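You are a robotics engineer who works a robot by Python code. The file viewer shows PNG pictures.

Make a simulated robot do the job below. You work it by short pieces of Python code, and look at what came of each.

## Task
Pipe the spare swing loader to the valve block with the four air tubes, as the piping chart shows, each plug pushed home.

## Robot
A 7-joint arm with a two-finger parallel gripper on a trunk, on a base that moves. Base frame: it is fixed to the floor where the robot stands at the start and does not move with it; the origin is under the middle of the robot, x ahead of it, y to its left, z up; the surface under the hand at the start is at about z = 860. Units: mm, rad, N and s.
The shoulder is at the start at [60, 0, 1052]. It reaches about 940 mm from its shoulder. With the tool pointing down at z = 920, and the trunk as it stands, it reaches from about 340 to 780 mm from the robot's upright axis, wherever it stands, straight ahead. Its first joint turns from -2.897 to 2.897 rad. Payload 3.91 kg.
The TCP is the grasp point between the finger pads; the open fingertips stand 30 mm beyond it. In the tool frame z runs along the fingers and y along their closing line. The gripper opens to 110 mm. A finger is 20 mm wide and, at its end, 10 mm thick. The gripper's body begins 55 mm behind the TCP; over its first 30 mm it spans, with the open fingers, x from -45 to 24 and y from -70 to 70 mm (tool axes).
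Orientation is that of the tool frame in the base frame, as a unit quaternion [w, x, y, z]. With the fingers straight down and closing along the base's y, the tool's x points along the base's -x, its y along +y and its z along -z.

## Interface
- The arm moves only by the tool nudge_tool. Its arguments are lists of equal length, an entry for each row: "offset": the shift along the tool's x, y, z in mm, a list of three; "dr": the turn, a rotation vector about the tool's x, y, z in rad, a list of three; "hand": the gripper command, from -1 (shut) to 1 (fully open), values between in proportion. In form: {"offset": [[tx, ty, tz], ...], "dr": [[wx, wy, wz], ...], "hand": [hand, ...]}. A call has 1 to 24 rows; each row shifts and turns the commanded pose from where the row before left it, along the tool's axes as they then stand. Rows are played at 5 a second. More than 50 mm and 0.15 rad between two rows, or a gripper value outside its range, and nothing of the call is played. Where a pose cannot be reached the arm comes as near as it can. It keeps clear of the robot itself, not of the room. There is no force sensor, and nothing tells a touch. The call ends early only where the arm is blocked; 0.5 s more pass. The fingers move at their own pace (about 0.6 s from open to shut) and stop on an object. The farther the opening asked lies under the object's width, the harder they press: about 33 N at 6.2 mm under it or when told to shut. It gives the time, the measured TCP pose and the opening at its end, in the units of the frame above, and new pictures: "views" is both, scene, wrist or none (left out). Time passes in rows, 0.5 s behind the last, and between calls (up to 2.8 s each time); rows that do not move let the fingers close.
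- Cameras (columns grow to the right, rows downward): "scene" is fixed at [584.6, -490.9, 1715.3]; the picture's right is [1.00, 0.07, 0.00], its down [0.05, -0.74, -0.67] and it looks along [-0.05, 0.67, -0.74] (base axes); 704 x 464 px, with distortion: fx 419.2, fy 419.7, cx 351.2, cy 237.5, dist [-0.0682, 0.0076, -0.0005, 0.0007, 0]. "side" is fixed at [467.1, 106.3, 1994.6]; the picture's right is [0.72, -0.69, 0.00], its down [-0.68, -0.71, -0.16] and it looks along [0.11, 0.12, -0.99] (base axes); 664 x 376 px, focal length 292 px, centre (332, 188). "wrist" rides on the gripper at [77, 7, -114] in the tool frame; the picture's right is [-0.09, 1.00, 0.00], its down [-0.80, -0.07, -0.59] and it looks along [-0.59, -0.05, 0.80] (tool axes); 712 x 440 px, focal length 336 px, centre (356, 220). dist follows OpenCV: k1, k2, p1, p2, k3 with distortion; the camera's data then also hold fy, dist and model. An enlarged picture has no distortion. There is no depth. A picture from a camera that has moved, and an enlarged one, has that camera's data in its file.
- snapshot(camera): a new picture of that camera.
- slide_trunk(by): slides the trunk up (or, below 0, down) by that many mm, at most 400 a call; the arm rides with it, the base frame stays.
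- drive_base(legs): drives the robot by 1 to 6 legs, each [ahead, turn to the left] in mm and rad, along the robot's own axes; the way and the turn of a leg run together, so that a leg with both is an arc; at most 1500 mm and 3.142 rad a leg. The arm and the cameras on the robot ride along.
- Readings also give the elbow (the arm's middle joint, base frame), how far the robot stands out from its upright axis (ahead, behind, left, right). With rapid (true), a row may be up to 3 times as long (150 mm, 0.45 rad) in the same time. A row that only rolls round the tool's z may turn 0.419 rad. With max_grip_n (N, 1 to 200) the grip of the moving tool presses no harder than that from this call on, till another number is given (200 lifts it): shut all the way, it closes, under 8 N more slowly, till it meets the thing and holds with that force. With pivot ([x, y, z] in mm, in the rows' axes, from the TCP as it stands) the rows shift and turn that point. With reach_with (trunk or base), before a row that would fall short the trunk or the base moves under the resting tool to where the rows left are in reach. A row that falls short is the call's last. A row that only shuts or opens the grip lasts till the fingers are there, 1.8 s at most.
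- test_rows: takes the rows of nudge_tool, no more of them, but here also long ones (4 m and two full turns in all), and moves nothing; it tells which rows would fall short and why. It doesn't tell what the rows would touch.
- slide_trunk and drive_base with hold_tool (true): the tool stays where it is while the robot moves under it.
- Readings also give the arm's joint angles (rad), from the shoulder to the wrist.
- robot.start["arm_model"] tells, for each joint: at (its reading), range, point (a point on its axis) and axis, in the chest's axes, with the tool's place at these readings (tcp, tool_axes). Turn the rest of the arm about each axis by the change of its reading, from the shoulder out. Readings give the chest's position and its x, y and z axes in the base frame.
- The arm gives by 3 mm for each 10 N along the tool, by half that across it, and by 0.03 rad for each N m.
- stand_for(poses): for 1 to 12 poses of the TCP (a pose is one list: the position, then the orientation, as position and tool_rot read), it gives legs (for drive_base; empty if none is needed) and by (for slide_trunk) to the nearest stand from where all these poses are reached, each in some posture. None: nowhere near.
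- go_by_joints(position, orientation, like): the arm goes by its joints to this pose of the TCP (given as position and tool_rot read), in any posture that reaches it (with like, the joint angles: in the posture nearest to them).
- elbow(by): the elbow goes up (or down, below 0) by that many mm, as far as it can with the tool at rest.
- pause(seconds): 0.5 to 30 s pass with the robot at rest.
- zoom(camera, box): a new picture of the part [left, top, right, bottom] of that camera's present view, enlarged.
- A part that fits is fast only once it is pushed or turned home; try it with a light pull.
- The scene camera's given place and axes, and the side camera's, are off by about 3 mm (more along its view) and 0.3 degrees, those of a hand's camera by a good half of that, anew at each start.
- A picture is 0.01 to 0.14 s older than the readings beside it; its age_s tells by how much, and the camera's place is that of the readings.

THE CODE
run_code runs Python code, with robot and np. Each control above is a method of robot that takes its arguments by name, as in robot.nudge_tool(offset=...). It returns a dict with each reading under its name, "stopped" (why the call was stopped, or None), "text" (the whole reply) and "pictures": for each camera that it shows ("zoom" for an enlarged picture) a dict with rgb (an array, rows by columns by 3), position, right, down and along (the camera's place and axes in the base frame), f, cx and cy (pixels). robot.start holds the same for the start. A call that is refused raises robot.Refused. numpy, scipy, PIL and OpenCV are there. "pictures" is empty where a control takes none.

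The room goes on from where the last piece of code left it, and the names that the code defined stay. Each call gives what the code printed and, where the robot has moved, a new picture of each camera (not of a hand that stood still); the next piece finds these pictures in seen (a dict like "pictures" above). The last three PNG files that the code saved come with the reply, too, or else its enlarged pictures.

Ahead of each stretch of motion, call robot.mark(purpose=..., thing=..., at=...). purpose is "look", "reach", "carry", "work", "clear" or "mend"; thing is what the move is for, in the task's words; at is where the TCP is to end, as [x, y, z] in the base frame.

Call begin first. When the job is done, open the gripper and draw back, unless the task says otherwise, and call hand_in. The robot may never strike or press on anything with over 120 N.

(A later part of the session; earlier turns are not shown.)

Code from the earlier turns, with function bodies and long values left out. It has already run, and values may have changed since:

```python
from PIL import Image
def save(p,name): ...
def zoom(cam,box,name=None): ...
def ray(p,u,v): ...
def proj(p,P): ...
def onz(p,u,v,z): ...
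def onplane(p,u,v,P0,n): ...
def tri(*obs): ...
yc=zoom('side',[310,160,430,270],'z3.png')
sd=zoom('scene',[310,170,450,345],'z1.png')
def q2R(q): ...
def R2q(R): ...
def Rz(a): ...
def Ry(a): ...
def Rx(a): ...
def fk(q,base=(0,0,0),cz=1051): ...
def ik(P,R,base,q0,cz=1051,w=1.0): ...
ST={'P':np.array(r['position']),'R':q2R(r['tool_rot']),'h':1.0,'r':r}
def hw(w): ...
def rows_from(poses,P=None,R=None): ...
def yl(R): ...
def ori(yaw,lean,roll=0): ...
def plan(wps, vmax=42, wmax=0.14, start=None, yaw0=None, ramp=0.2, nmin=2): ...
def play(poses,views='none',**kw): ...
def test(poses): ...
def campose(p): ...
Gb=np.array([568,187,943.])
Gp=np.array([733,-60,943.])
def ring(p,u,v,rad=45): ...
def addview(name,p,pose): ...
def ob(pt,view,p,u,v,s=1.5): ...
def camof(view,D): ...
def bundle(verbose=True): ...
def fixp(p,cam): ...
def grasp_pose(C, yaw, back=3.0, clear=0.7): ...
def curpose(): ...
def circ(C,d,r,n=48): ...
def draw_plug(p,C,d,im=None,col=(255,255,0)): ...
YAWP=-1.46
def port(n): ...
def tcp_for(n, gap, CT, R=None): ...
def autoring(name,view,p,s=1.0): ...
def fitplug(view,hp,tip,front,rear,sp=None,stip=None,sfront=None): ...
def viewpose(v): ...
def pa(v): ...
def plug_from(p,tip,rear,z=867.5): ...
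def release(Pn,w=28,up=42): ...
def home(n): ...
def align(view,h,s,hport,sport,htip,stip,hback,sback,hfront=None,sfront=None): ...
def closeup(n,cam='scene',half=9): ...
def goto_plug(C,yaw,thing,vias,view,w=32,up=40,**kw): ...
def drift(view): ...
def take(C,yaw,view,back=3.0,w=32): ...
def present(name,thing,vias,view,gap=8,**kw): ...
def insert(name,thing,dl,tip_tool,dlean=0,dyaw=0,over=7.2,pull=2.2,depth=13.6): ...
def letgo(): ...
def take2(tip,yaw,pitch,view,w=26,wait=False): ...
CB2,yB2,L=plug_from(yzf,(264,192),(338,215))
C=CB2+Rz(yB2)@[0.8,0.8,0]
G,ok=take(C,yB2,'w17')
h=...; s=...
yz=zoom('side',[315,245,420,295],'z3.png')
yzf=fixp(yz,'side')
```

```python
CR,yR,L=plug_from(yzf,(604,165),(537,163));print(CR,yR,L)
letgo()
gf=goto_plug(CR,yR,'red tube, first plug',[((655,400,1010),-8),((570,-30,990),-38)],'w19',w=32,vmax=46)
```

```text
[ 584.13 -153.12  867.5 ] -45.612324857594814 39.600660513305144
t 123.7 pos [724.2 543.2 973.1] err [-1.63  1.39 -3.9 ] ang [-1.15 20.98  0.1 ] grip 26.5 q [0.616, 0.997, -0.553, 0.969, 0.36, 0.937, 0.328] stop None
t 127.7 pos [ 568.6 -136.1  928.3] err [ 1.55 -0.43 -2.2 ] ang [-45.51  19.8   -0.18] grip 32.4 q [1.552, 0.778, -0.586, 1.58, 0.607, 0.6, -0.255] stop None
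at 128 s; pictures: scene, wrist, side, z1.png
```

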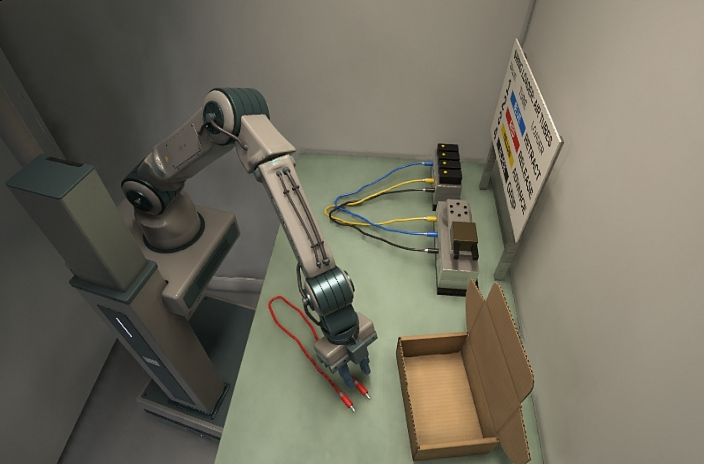

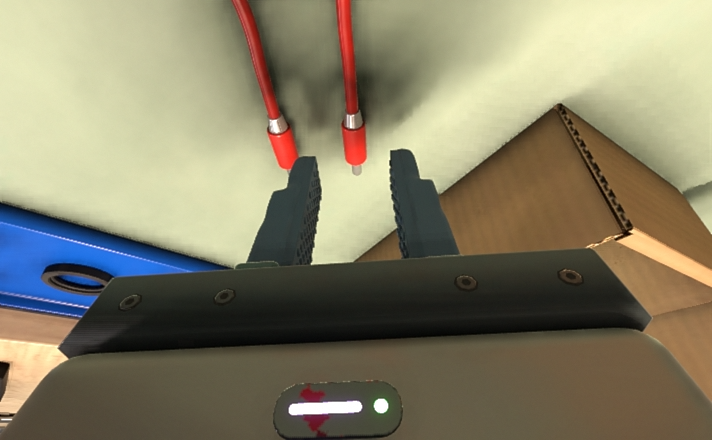

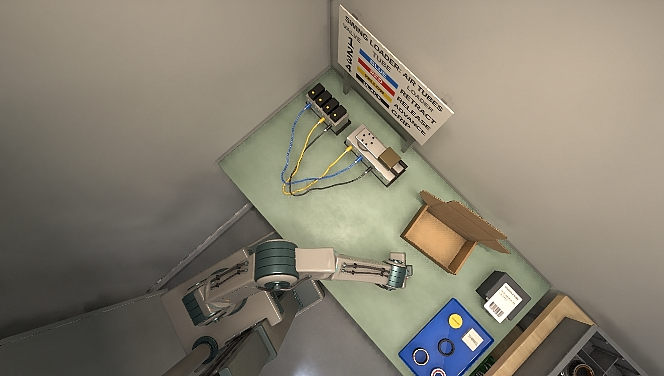

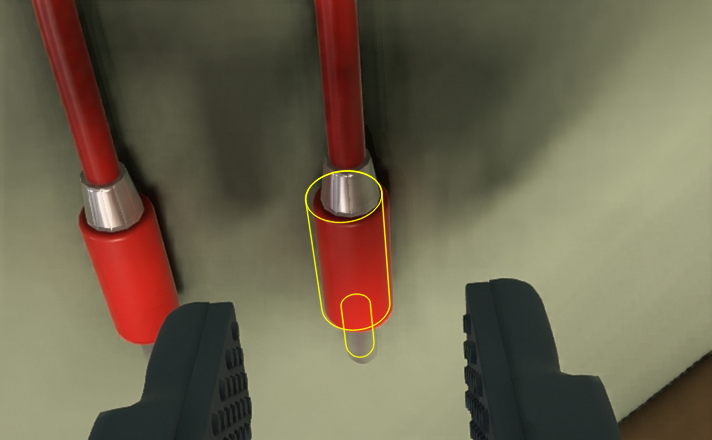

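```python
C=CR+Rz(yR)@[0.0,1.0,0]
G,ok=take(C,-46.8,'w19',back=3.5,w=30)
if ok: h,s=present('V2','red tube to valve port 2',[(G+[0,8,55],-44),((620,-40,1020),-28),((650,190,1045),-10),((660,420,1025),-2),((688,499,972),YAWP)],'w20',vmax=36)
```

```text
drift [ 1.37  0.03 -1.13]
t 129.3 pos [ 575.7 -142.1  891.4] err [ 0.26  1.8  -2.64] ang [-46.63  20.09   0.25] grip 11.7 q [1.569, 0.86, -0.571, 1.55, 0.677, 0.557, -0.276] stop None
25 rows
t 134.6 pos [707.  504.  935.8] err [-1.37  2.2  -2.11] ang [-1.28 19.92 -0.01] grip 11.7 q [0.63, 0.939, -0.511, 1.194, 0.356, 0.78, 0.258] stop None
t 135.3 pos [716.5 503.7 933.4] err [-1.78  1.9  -1.73] ang [-1.17 19.92 -0.03] grip 11.7 q [0.648, 0.963, -0.508, 1.147, 0.358, 0.801, 0.26] stop None
at 136 s; pictures: scene, wrist, side, z3.png, z1.png, z2.png
```

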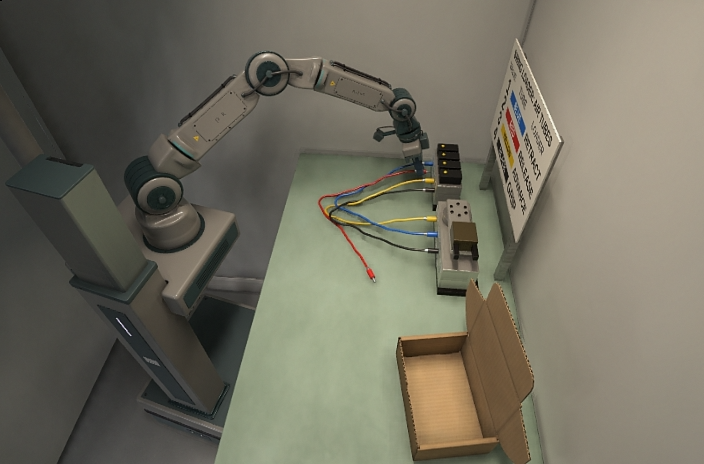

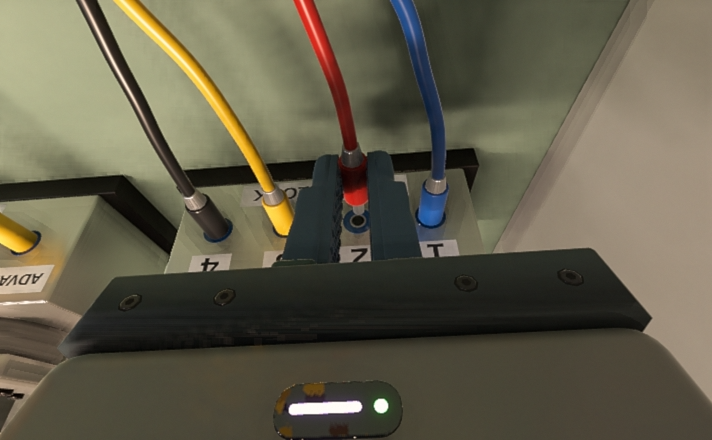

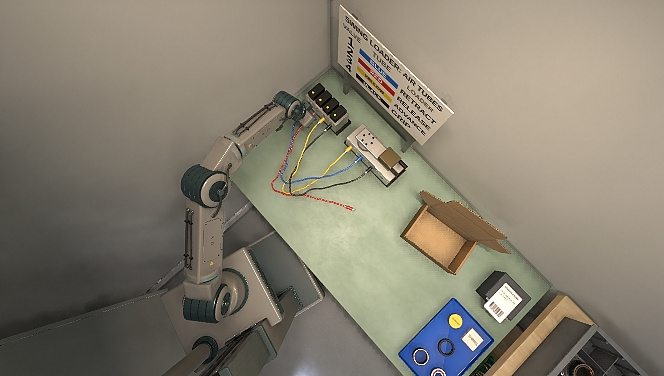

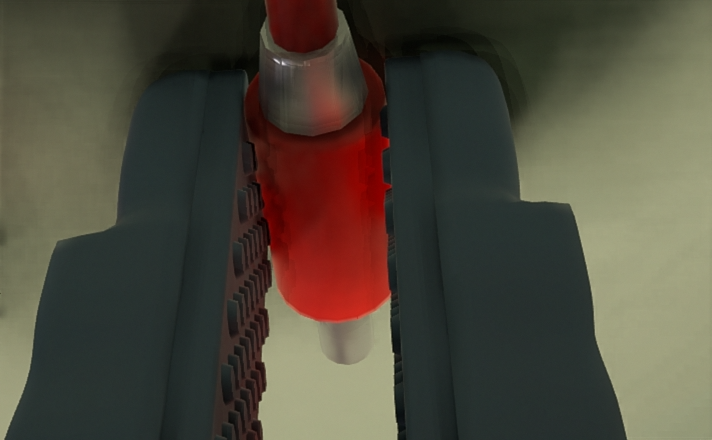

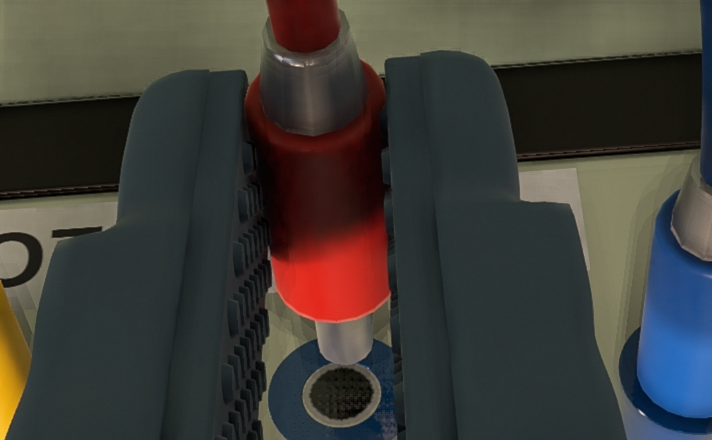

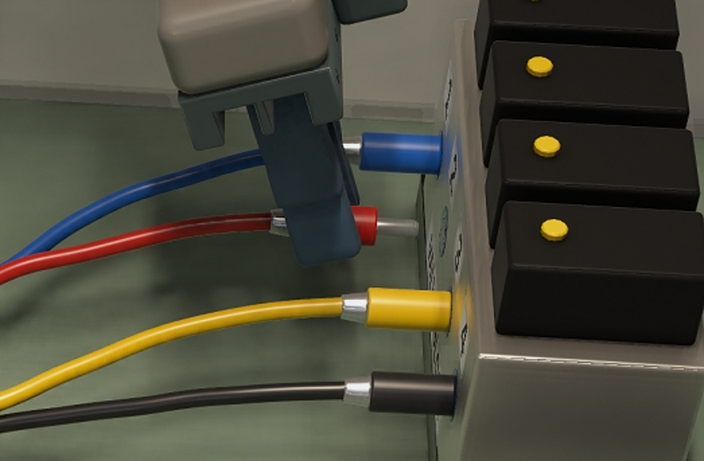

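```python
ob('V2','w20',h,342,394.5,1.5);ob('V2','scene',s,443,231,1.5)
bundle(False)
dl,T,dd=align('w20',h,s,(342,394.5),(443,231),(346,347),(419,228),(305,28),(270,222))
```

```text
port [763.45 501.33 912.35] [0.1, 0.1] tip [755.64 502.73 911.68] [0.44, 0.44] back [707.46 503.49 911.47] [0.04, 0.04] len 48.18107424960811
yaw err 0.5564474829345111 pitch (nose up +) 0.25070023543003983
port-tip [ 7.85 -1.2   0.67]
tip in tool [-28.53   0.15  35.09] view-cmd [-1.44  1.64 -0.21]
at 136 s; pictures: z1.png, z2.png
```

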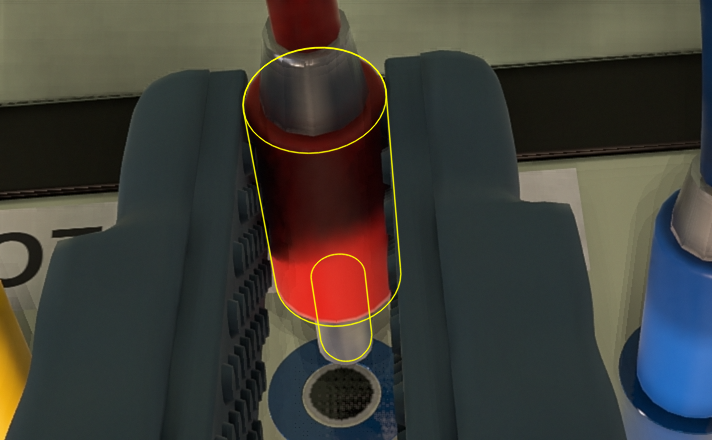

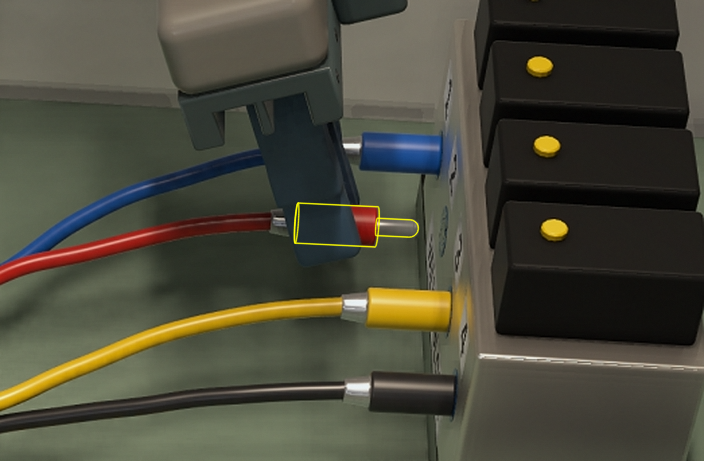

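```python
insert('V2','red',[7.85,-1.15,0.6],[-28.5,0,35.1])
yz=zoom('side',[315,180,385,225]);yzf=fixp(yz,'side')
sz=zoom('scene',[335,240,410,295]);szf=fixp(sz,'scene')
Image.fromarray(np.vstack([yz['rgb'][:,:660],sz['rgb'][:,:660]]).astype(np.uint8)).save('z3.png');print(yz['rgb'].shape)
```

```text
t 137.7 pos [738.  501.2 935. ] err [-8.89  1.28 -0.73] ang [-1.32 19.12 -0.24] grip 11.7 q [0.705, 1.037, -0.499, 0.986, 0.36, 0.894, 0.265] stop None
t 138.5 pos [738.2 501.1 935.5] err [ 0.7   0.94 -0.23] ang [-1.15 20.17  0.09] grip 11.7 q [0.691, 1.014, -0.499, 1.035, 0.36, 0.845, 0.257] stop None
(376, 664, 3)
at 138 s; pictures: scene, wrist, side, z1.png, z2.png, z3.png
```

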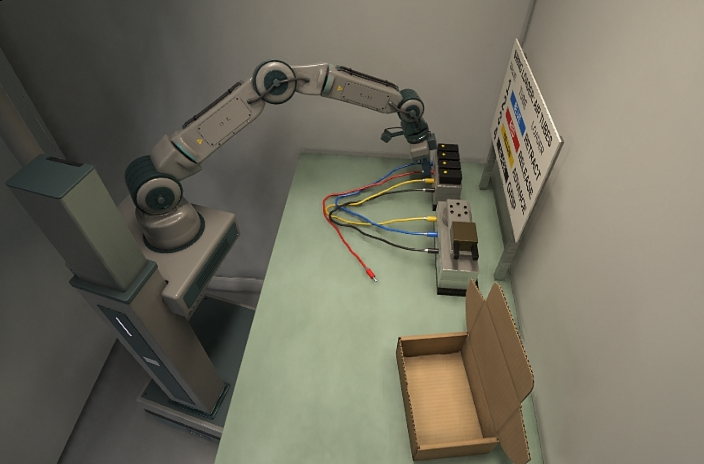

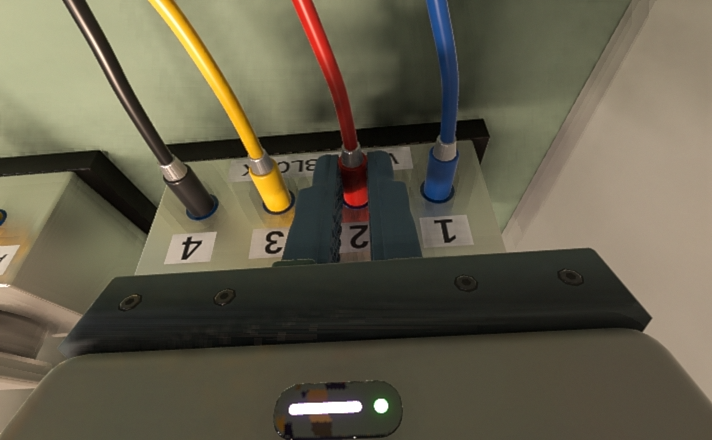

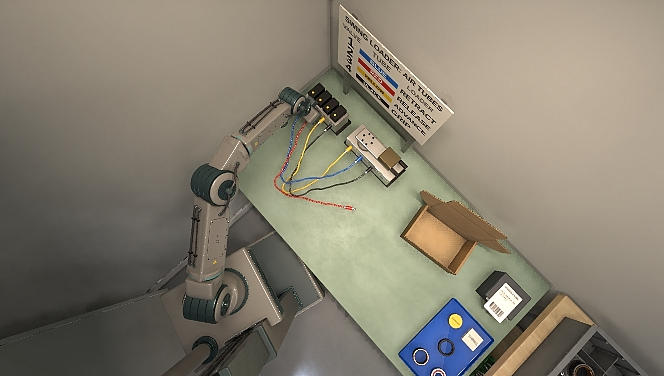

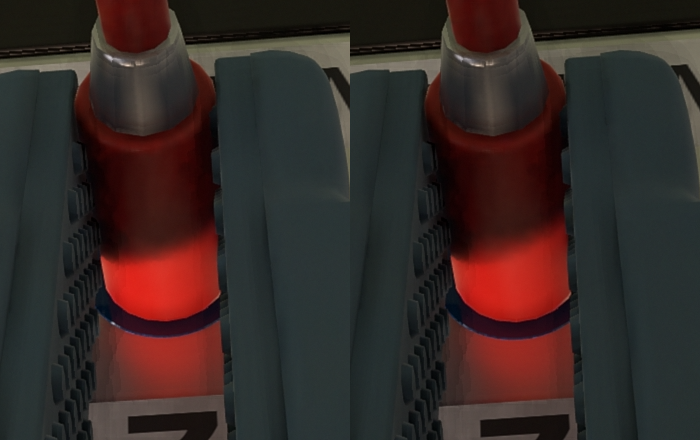

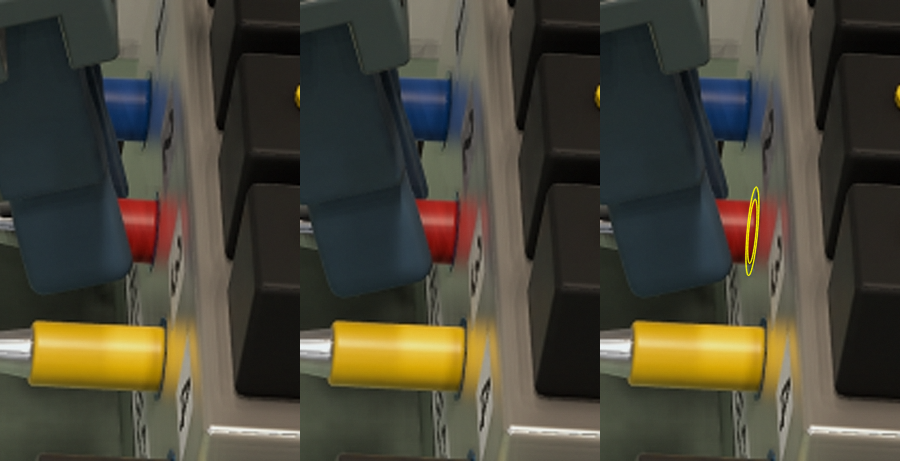

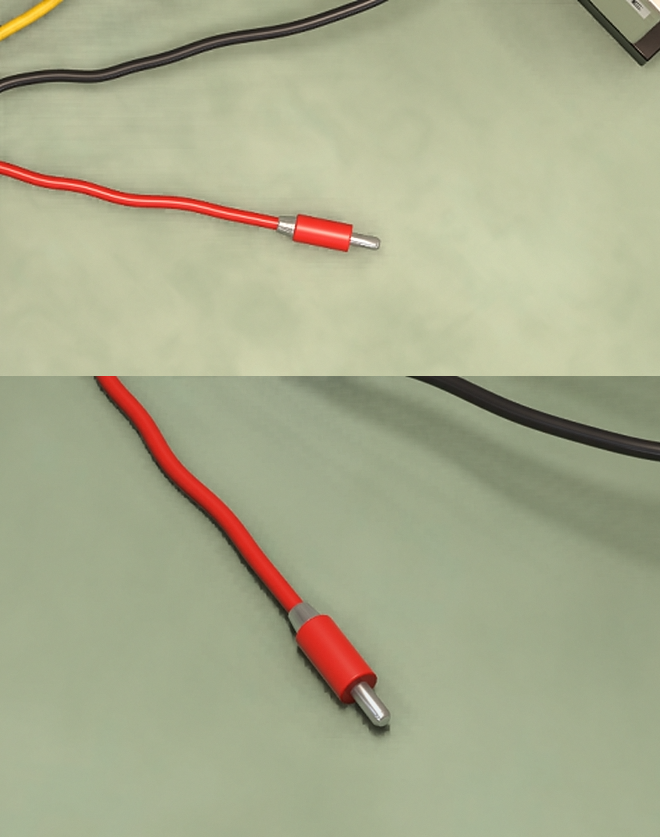

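```python
CR2,yR2,L=plug_from(yzf,(380,243),(295,227));print(CR2,yR2,L)
letgo()
gf=goto_plug(CR2,yR2,'red tube, second plug',[((660,400,1010),-12),((590,220,985),-45)],'w21',w=32,vmax=46)
```

```text
[590.95 144.52 867.5 ] -54.664097571235224 39.943255206016644
t 139.7 pos [722.9 502.6 970.8] err [-2.44  2.13 -4.4 ] ang [-1.06 19.92 -0.05] grip 26.6 q [0.665, 0.934, -0.513, 1.087, 0.34, 0.88, 0.258] stop None
t 142.3 pos [577.5 163.4 928.6] err [ 0.67 -1.03 -1.9 ] ang [-54.76  19.88  -0.08] grip 31.6 q [0.756, 0.682, -0.808, 1.902, 0.401, 0.534, 0.581] stop None
at 142 s; pictures: scene, wrist, side, z1.png
```

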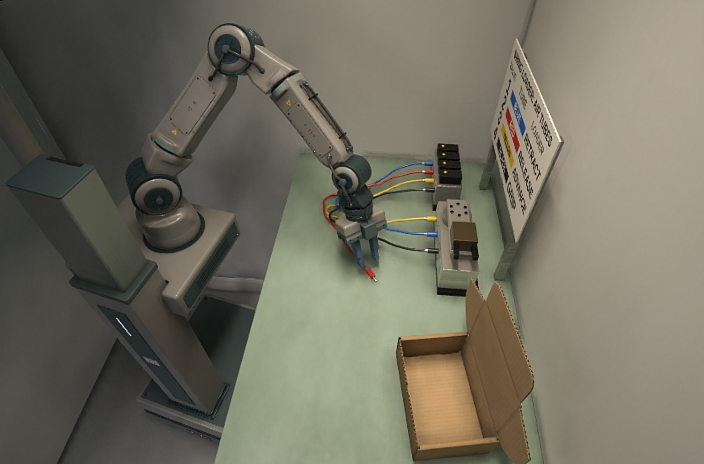

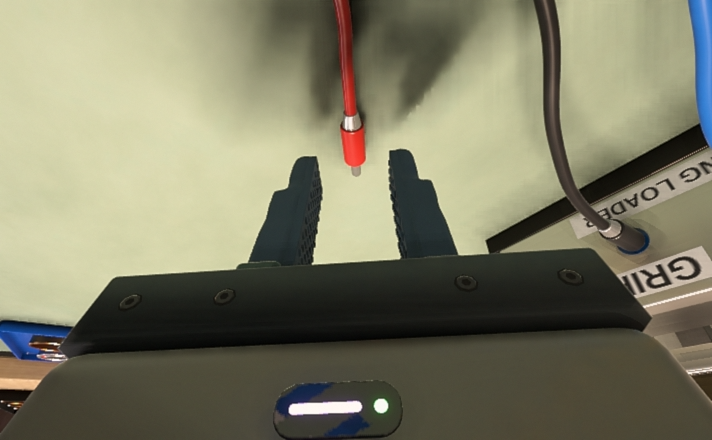

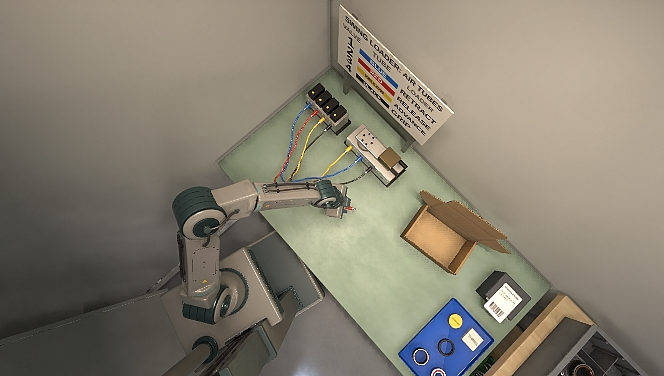

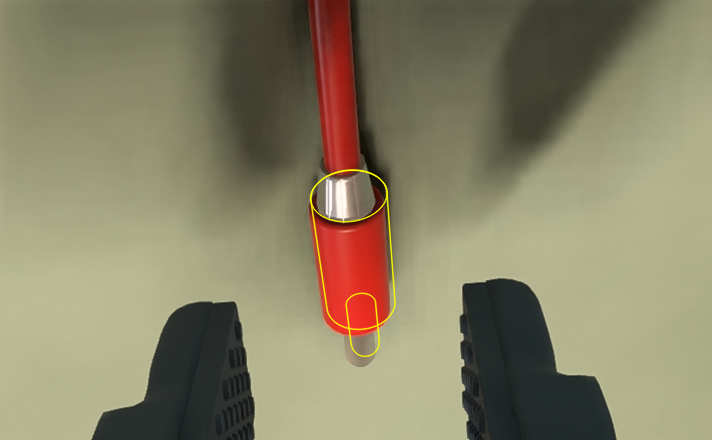

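```python
C=CR2+Rz(yR2)@[0.8,-0.7,0]
G,ok=take(C,-55.3,'w21',back=3.2,w=32)
if ok: h,s=present('REL','red tube to the loader port RELEASE',[(G+[6,-3,34],-47),((645,138,948),-18)],'w22',vmax=32)
```

```text
drift [ 0.65 -0.66 -1.15]
t 144.1 pos [584.2 153.9 890.9] err [ 0.52  0.39 -3.16] ang [-55.16  19.89  -0.01] grip 11.7 q [0.829, 0.75, -0.738, 1.887, 0.449, 0.469, 0.553] stop None
10 rows
t 146.6 pos [709.8 138.8 932.8] err [ 0.33  1.3  -1.96] ang [-1.15 19.92  0.09] grip 11.7 q [1.347, 0.768, -0.234, 1.454, 0.363, 0.614, -0.394] stop None
at 147 s; pictures: scene, wrist, side, z3.png, z1.png, z2.png
```

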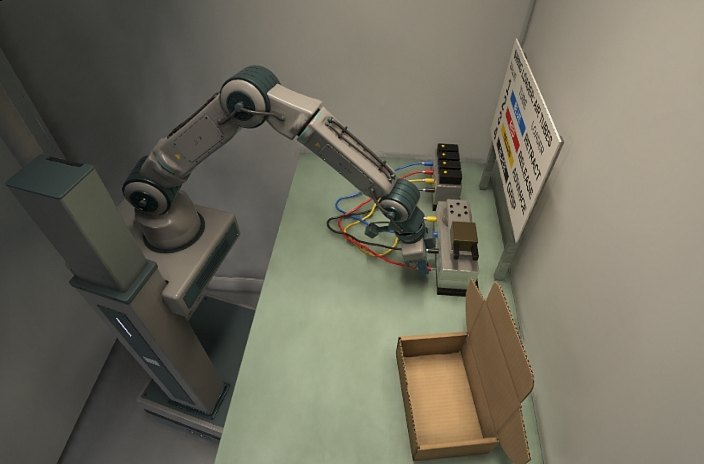

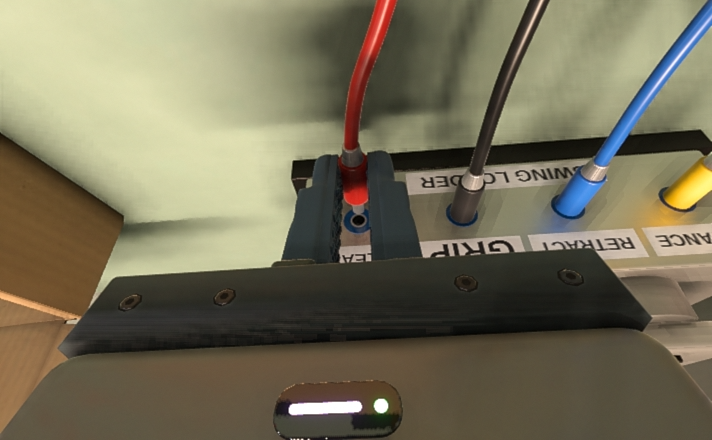

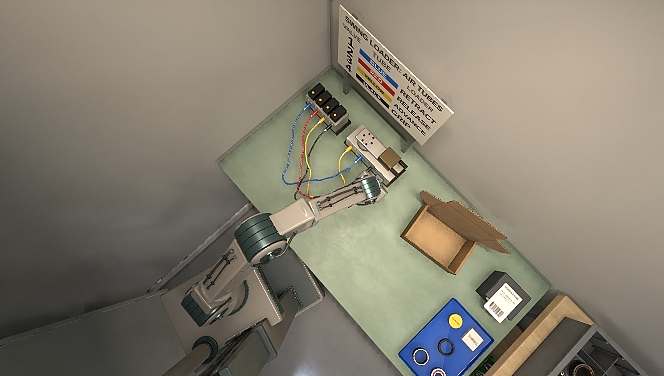

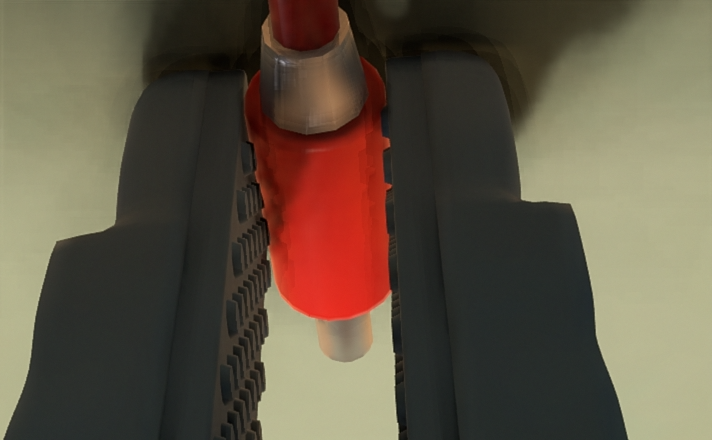

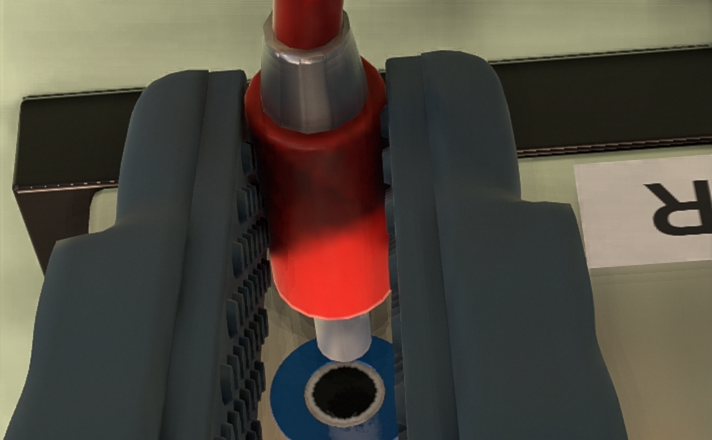

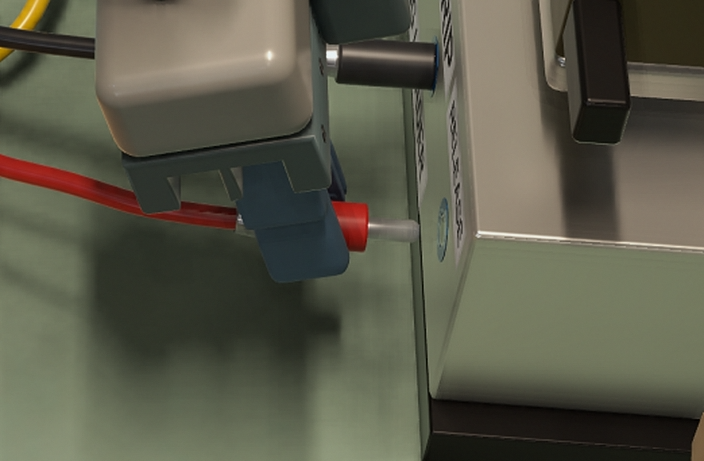

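```python
ob('REL','w22',h,344.5,393,1.5);ob('REL','scene',s,442,230,1.5)
bundle(False)
dl,T,dd=align('w22',h,s,(344.5,393),(442,230),(345,344),(419,231),(306,26),(236,218))
sz=zoom('scene',[305,150,465,290],'z3.png')
```

```text
port [754.4  136.89 911.98] [0.02, 0.02] tip [748.69 137.75 909.56] [0.26, 0.26] back [700.82 138.79 909.74] [0.26, 0.26] len 47.88937508122878
yaw err 0.21884106612789597 pitch (nose up +) -0.22187213401627842
port-tip [ 5.73 -0.72  2.43]
tip in tool [-28.28   0.01  35.67] view-cmd [ 0.48  0.95 -1.33]
at 147 s; pictures: z1.png, z2.png, z3.png
```

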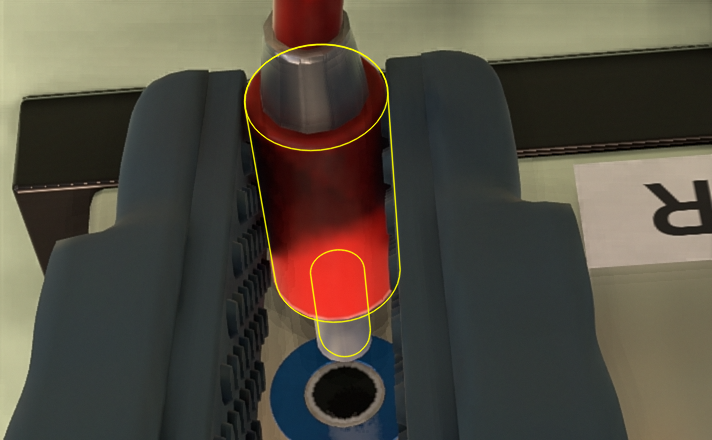

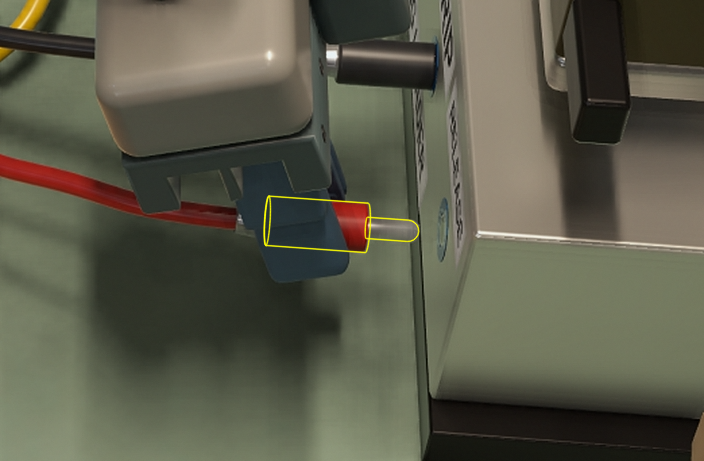

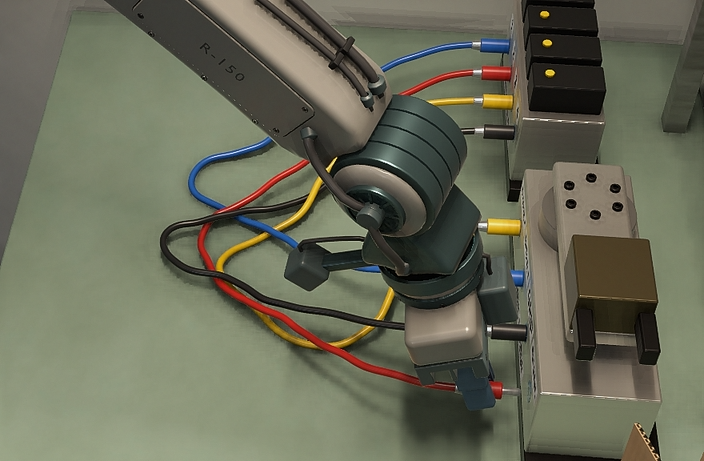

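```python
insert('REL','red',[5.75,-0.65,2.3],[-28.3,0,35.7])
sz=zoom('scene',[305,150,465,290],'z3.png');szf=fixp(sz,'scene')
```

```text
t 148.6 pos [731.3 136.9 935.7] err [-4.69  0.72 -1.36] ang [-1.13 18.75  0.19] grip 11.7 q [1.346, 0.829, -0.248, 1.326, 0.351, 0.702, -0.361] stop None
t 149.3 pos [730.  139.1 936. ] err [ 3.41  2.68 -1.06] ang [-1.28 20.28 -0.  ] grip 11.7 q [1.347, 0.81, -0.241, 1.365, 0.36, 0.654, -0.375] stop None
at 149 s; pictures: scene, wrist, side, z1.png, z2.png, z3.png
```

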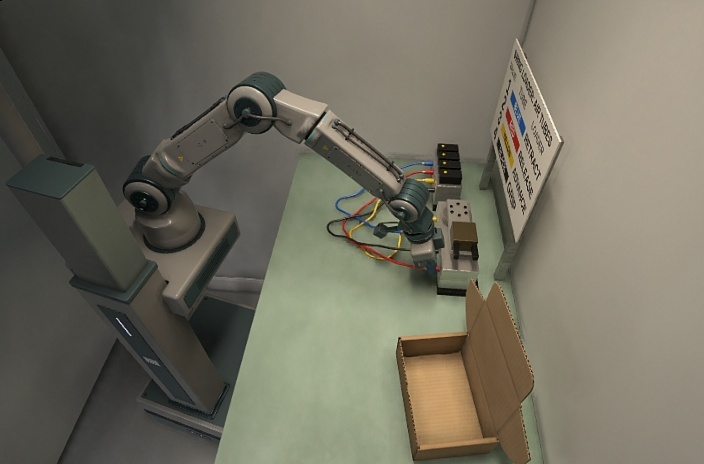

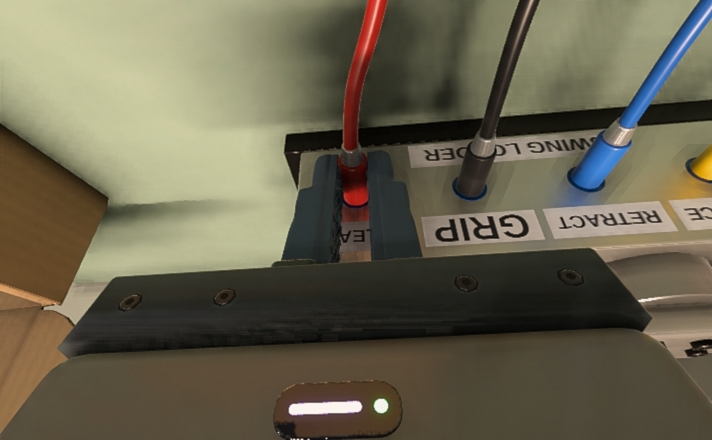

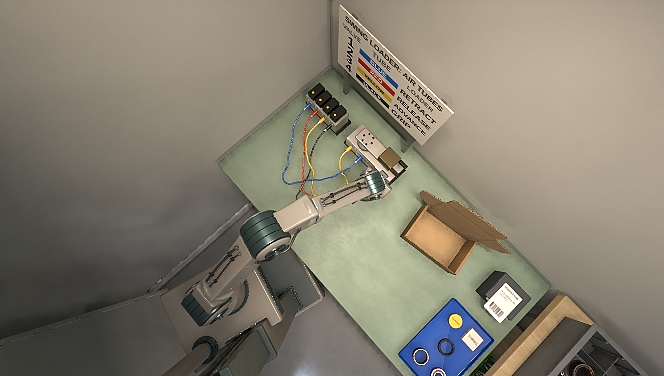

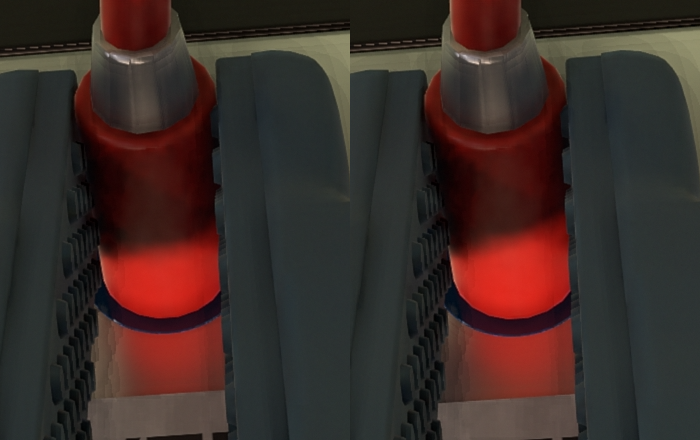

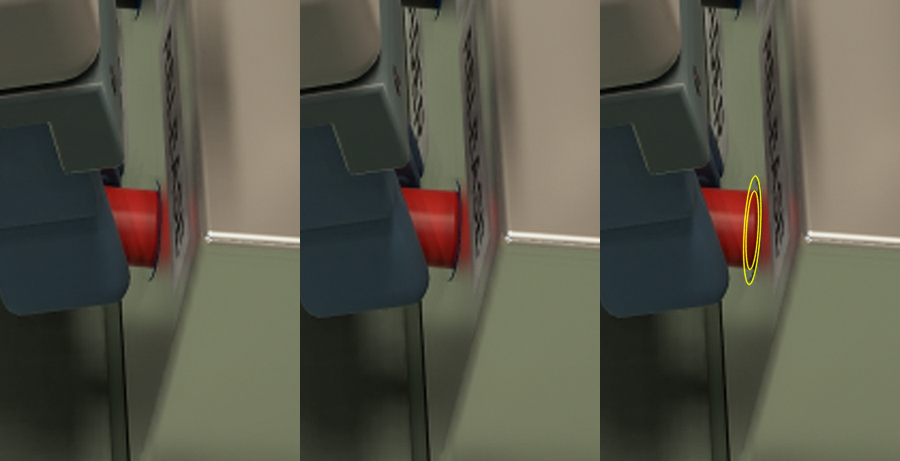

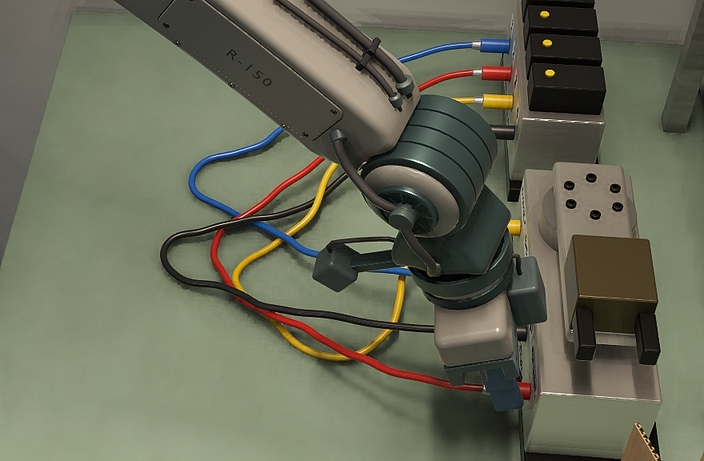

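```python
letgo()
Rb=ori(8.2,20)
robot.mark(purpose='reach',thing='carton, to put it back',at=[float(x) for x in Gp])
o=play(plan([((702,60,1012),(3,20),hw(40)),(Gp-62*Rb[:,2],(8.2,20),hw(40))],vmax=40))
wq=zoom('wrist',[260,0,460,250],'z1.png');addview('w23',wq,curpose());wqf=fixp(wq,'w23')
yz=zoom('side',[275,135,425,245],'z2.png');yzf=fixp(yz,'side')
sz=zoom('scene',[315,180,455,290],'z3.png');szf=fixp(sz,'scene')
```

```text
t 150.5 pos [715.9 138.1 974.4] err [ 1.47  1.37 -2.12] ang [-1.28 20.28 -0.  ] grip 25.8 q [1.335, 0.726, -0.258, 1.4, 0.342, 0.705, -0.365] stop None
t 152.7 pos [712.4 -62.3 999.2] err [ 0.39  0.72 -2.06] ang [ 8.41 19.99  0.15] grip 39.8 q [1.745, 0.888, -0.154, 1.002, 0.387, 1.005, -0.805] stop None
at 153 s; pictures: scene, wrist, side, z1.png, z2.png, z3.png
```

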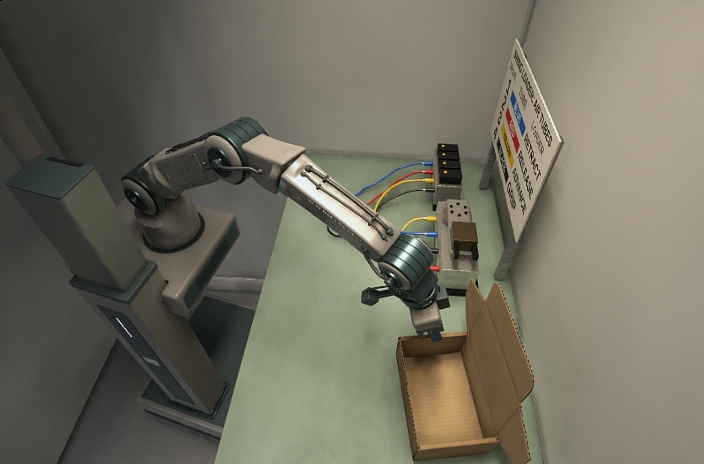

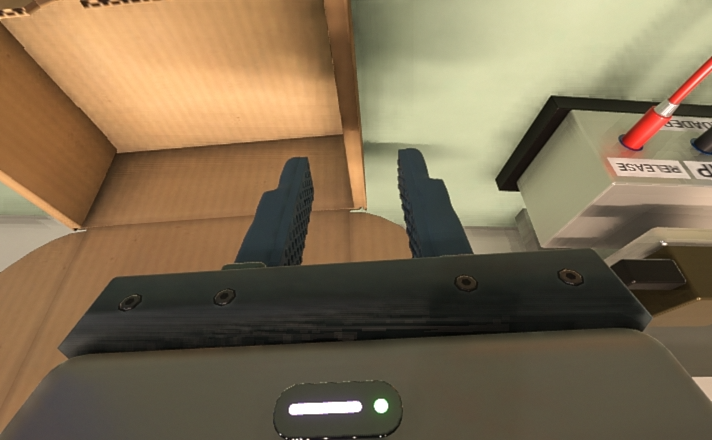

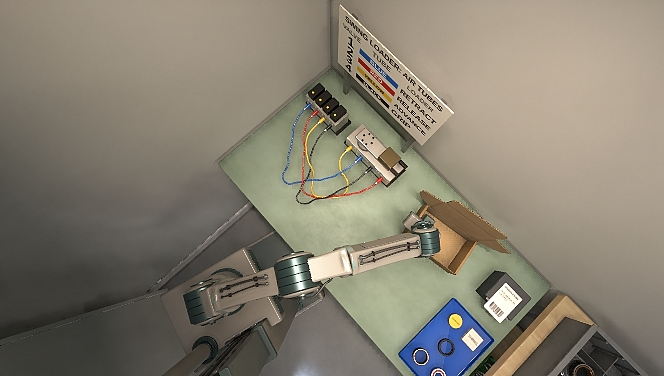

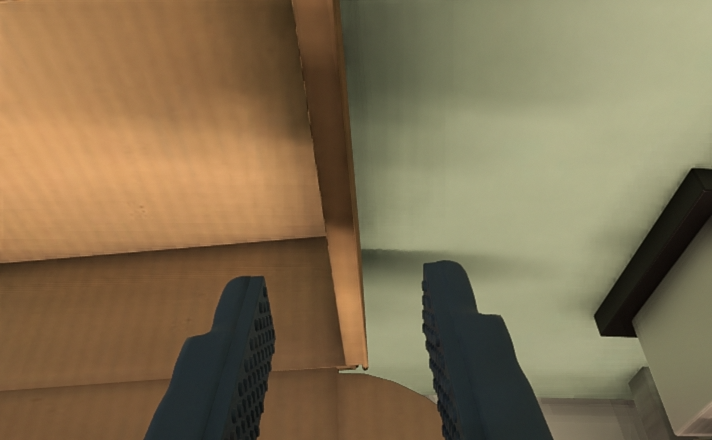

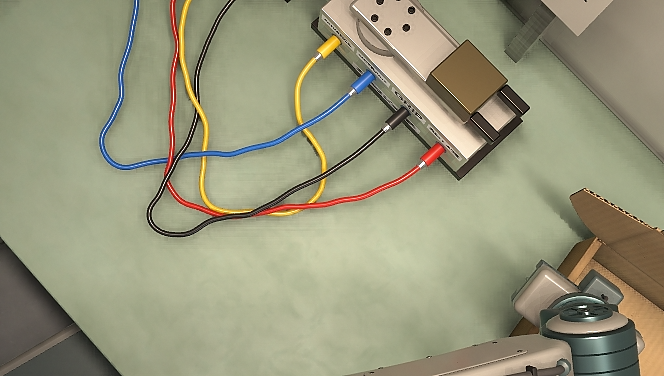

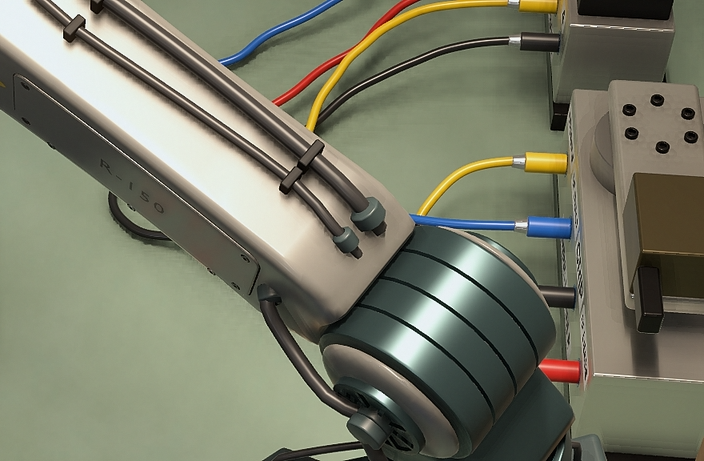

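```python
for n,uv,z in [('red',(400,180),905),('red',(360,197),895),('red',(330,205),888),('red',(290,208),880),('yel',(290,213),865),('yel',(315,200),865),('red',(250,212),875),('blk',(180,234),868),('blk',(210,222),872)]: print(n,onz(yzf,*uv,z))
ycf=fixp(yc,'side');sdf=fixp(sd,'scene')
BOX0=[tri((ycf,*a),(sdf,*b))[0] for a,b in [((338,326),(237,391)),((171,200),(223,190)),((256,96),(375,180)),((418,215),(414,378))]]
print(np.array(BOX0))
print(onz(wqf,318,20,941),onz(wqf,355,365,941))
```

```text
red [697.53 142.61 905.  ]
red [653.98 160.3  895.  ]
red [624.63 177.51 888.  ]
red [590.95 206.86 880.  ]
yel [588.62 204.06 865.  ]
yel [619.63 194.98 865.  ]
red [555.77 235.43 875.  ]
blk [481.79 273.14 868.  ]
blk [515.51 258.95 872.  ]
[[523.14 -33.53 941.07]
 [489.48 179.52 940.65]
 [630.65 196.1  946.45]
 [664.72 -11.77 940.55]]
[667.1  -69.77 941.  ] [797.06 -51.64 941.  ]
at 153 s; pictures: none, as the robot has not moved
```

```python
Gq=Gp+[-0.5,-1.0,1.5]
o=play(plan([(Gq,(8.2,20),hw(40))],vmax=26)+[(Gq,Rb,-1)])
if 7.5<o['grip_width']<11:
    Ge=Gb+[-15.5,-23,1.8]
    robot.mark(purpose='carry',thing='carton back to its place',at=[float(x) for x in Ge])
    pl=plan([(Gq+[-12,2,26],(8.2,20),-1),((620,-5,978),(8.2,20),-1),(Ge+[0,-22,22],(8.2,20),-1),(Ge,(8.2,20),-1)],vmax=28)
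    o=play(pl)
sd3=zoom('scene',[310,170,450,345],'z1.png');yc3=zoom('side',[310,160,430,270],'z2.png')
```

```text
t 154.4 pos [735.8 -61.2 943.3] err [ 3.3 -0.2 -1.2] ang [ 8.37 19.86 -0.07] grip 9.0 q [1.738, 1.011, -0.143, 0.927, 0.394, 0.953, -0.798] stop None
t 157.7 pos [551.9 167.4 943.3] err [-0.6  3.4 -1.5] ang [ 8.47 19.85 -0.2 ] grip 9.0 q [1.41, 0.414, -0.124, 2.056, 0.433, 0.374, -0.705] stop None
at 158 s; pictures: scene, wrist, side, z1.png, z2.png
```

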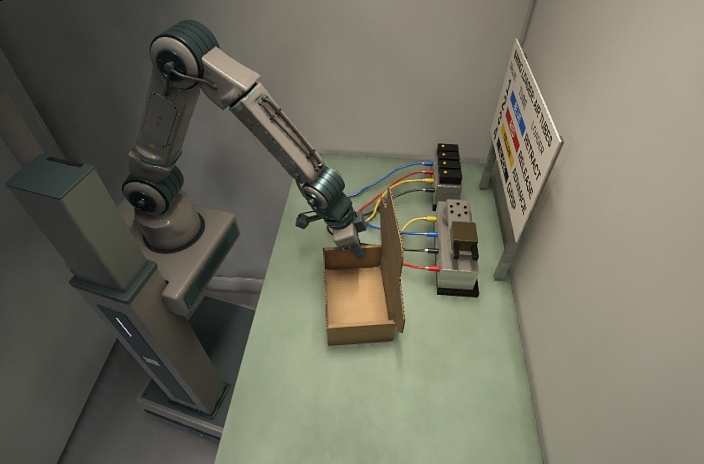

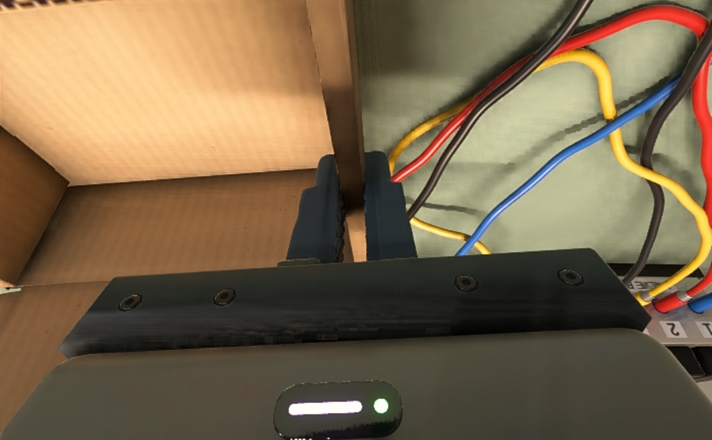

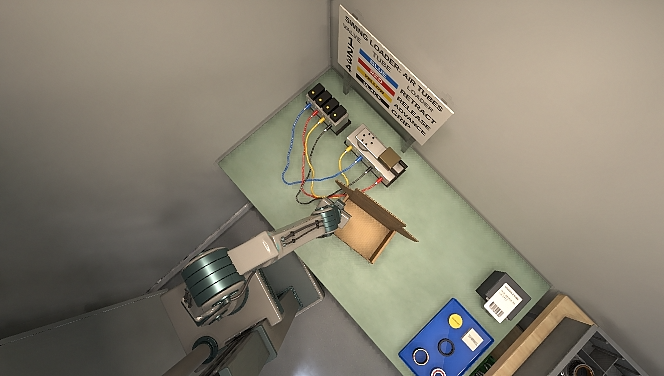

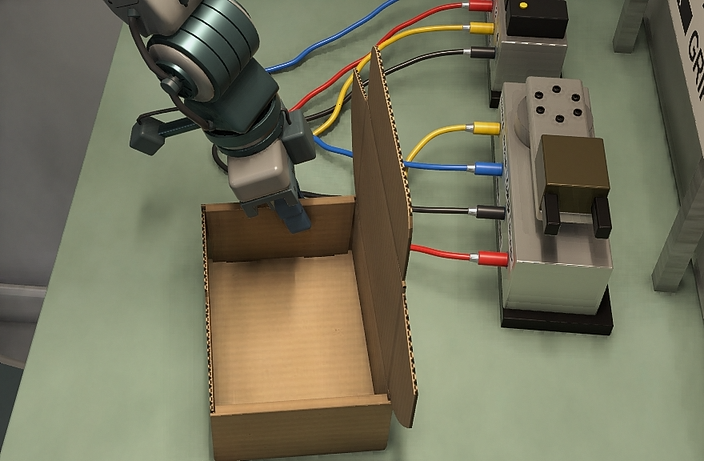

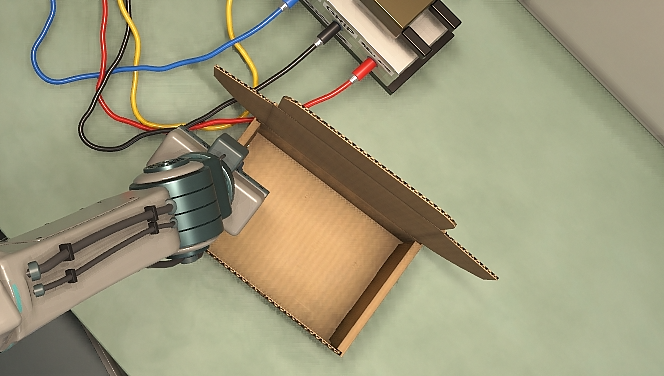

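```python
y3=fixp(yc3,'side');s3=fixp(sd3,'scene')
c1=tri((y3,339,354),(s3,210,415))[0];c4=tri((y3,421,245),(s3,391,402))[0]
print(c1-BOX0[0],c4-BOX0[3],np.linalg.norm(c1-BOX0[0]),np.linalg.norm(c4-BOX0[3]))
if np.linalg.norm(c1-BOX0[0])<38:
    End=np.array([440,60,1120.])
    robot.mark(purpose='clear',thing='carton',at=[float(x) for x in End])
    pl=[(ST['P'],ST['R'],hw(36))]
    pl+=plan([(Ge-70*Rb[:,2],(8.2,20),hw(40)),(End,(0,10),1.0)],start=pl[-1],vmax=40)
    o=play(pl)
yf=zoom('side',[275,75,425,265],'z1.png')
sf1=zoom('scene',[395,145,475,215],'z2.png')
sf2=zoom('scene',[395,205,475,285],'z3.png')
```

```text
[-19.35 -21.02  -3.42] [-19.42 -23.68   0.26] 28.775957372896787 30.626047005453184
t 160.2 pos [ 440.    59.5 1117.3] err [ 0.  -0.5 -2.7] ang [ 0.49 10.1   0.3 ] grip 110.0 q [1.435, 0.049, -0.382, 1.95, 0.124, 0.993, -0.543] stop None
at 160 s; pictures: scene, wrist, side, z1.png, z2.png, z3.png
```

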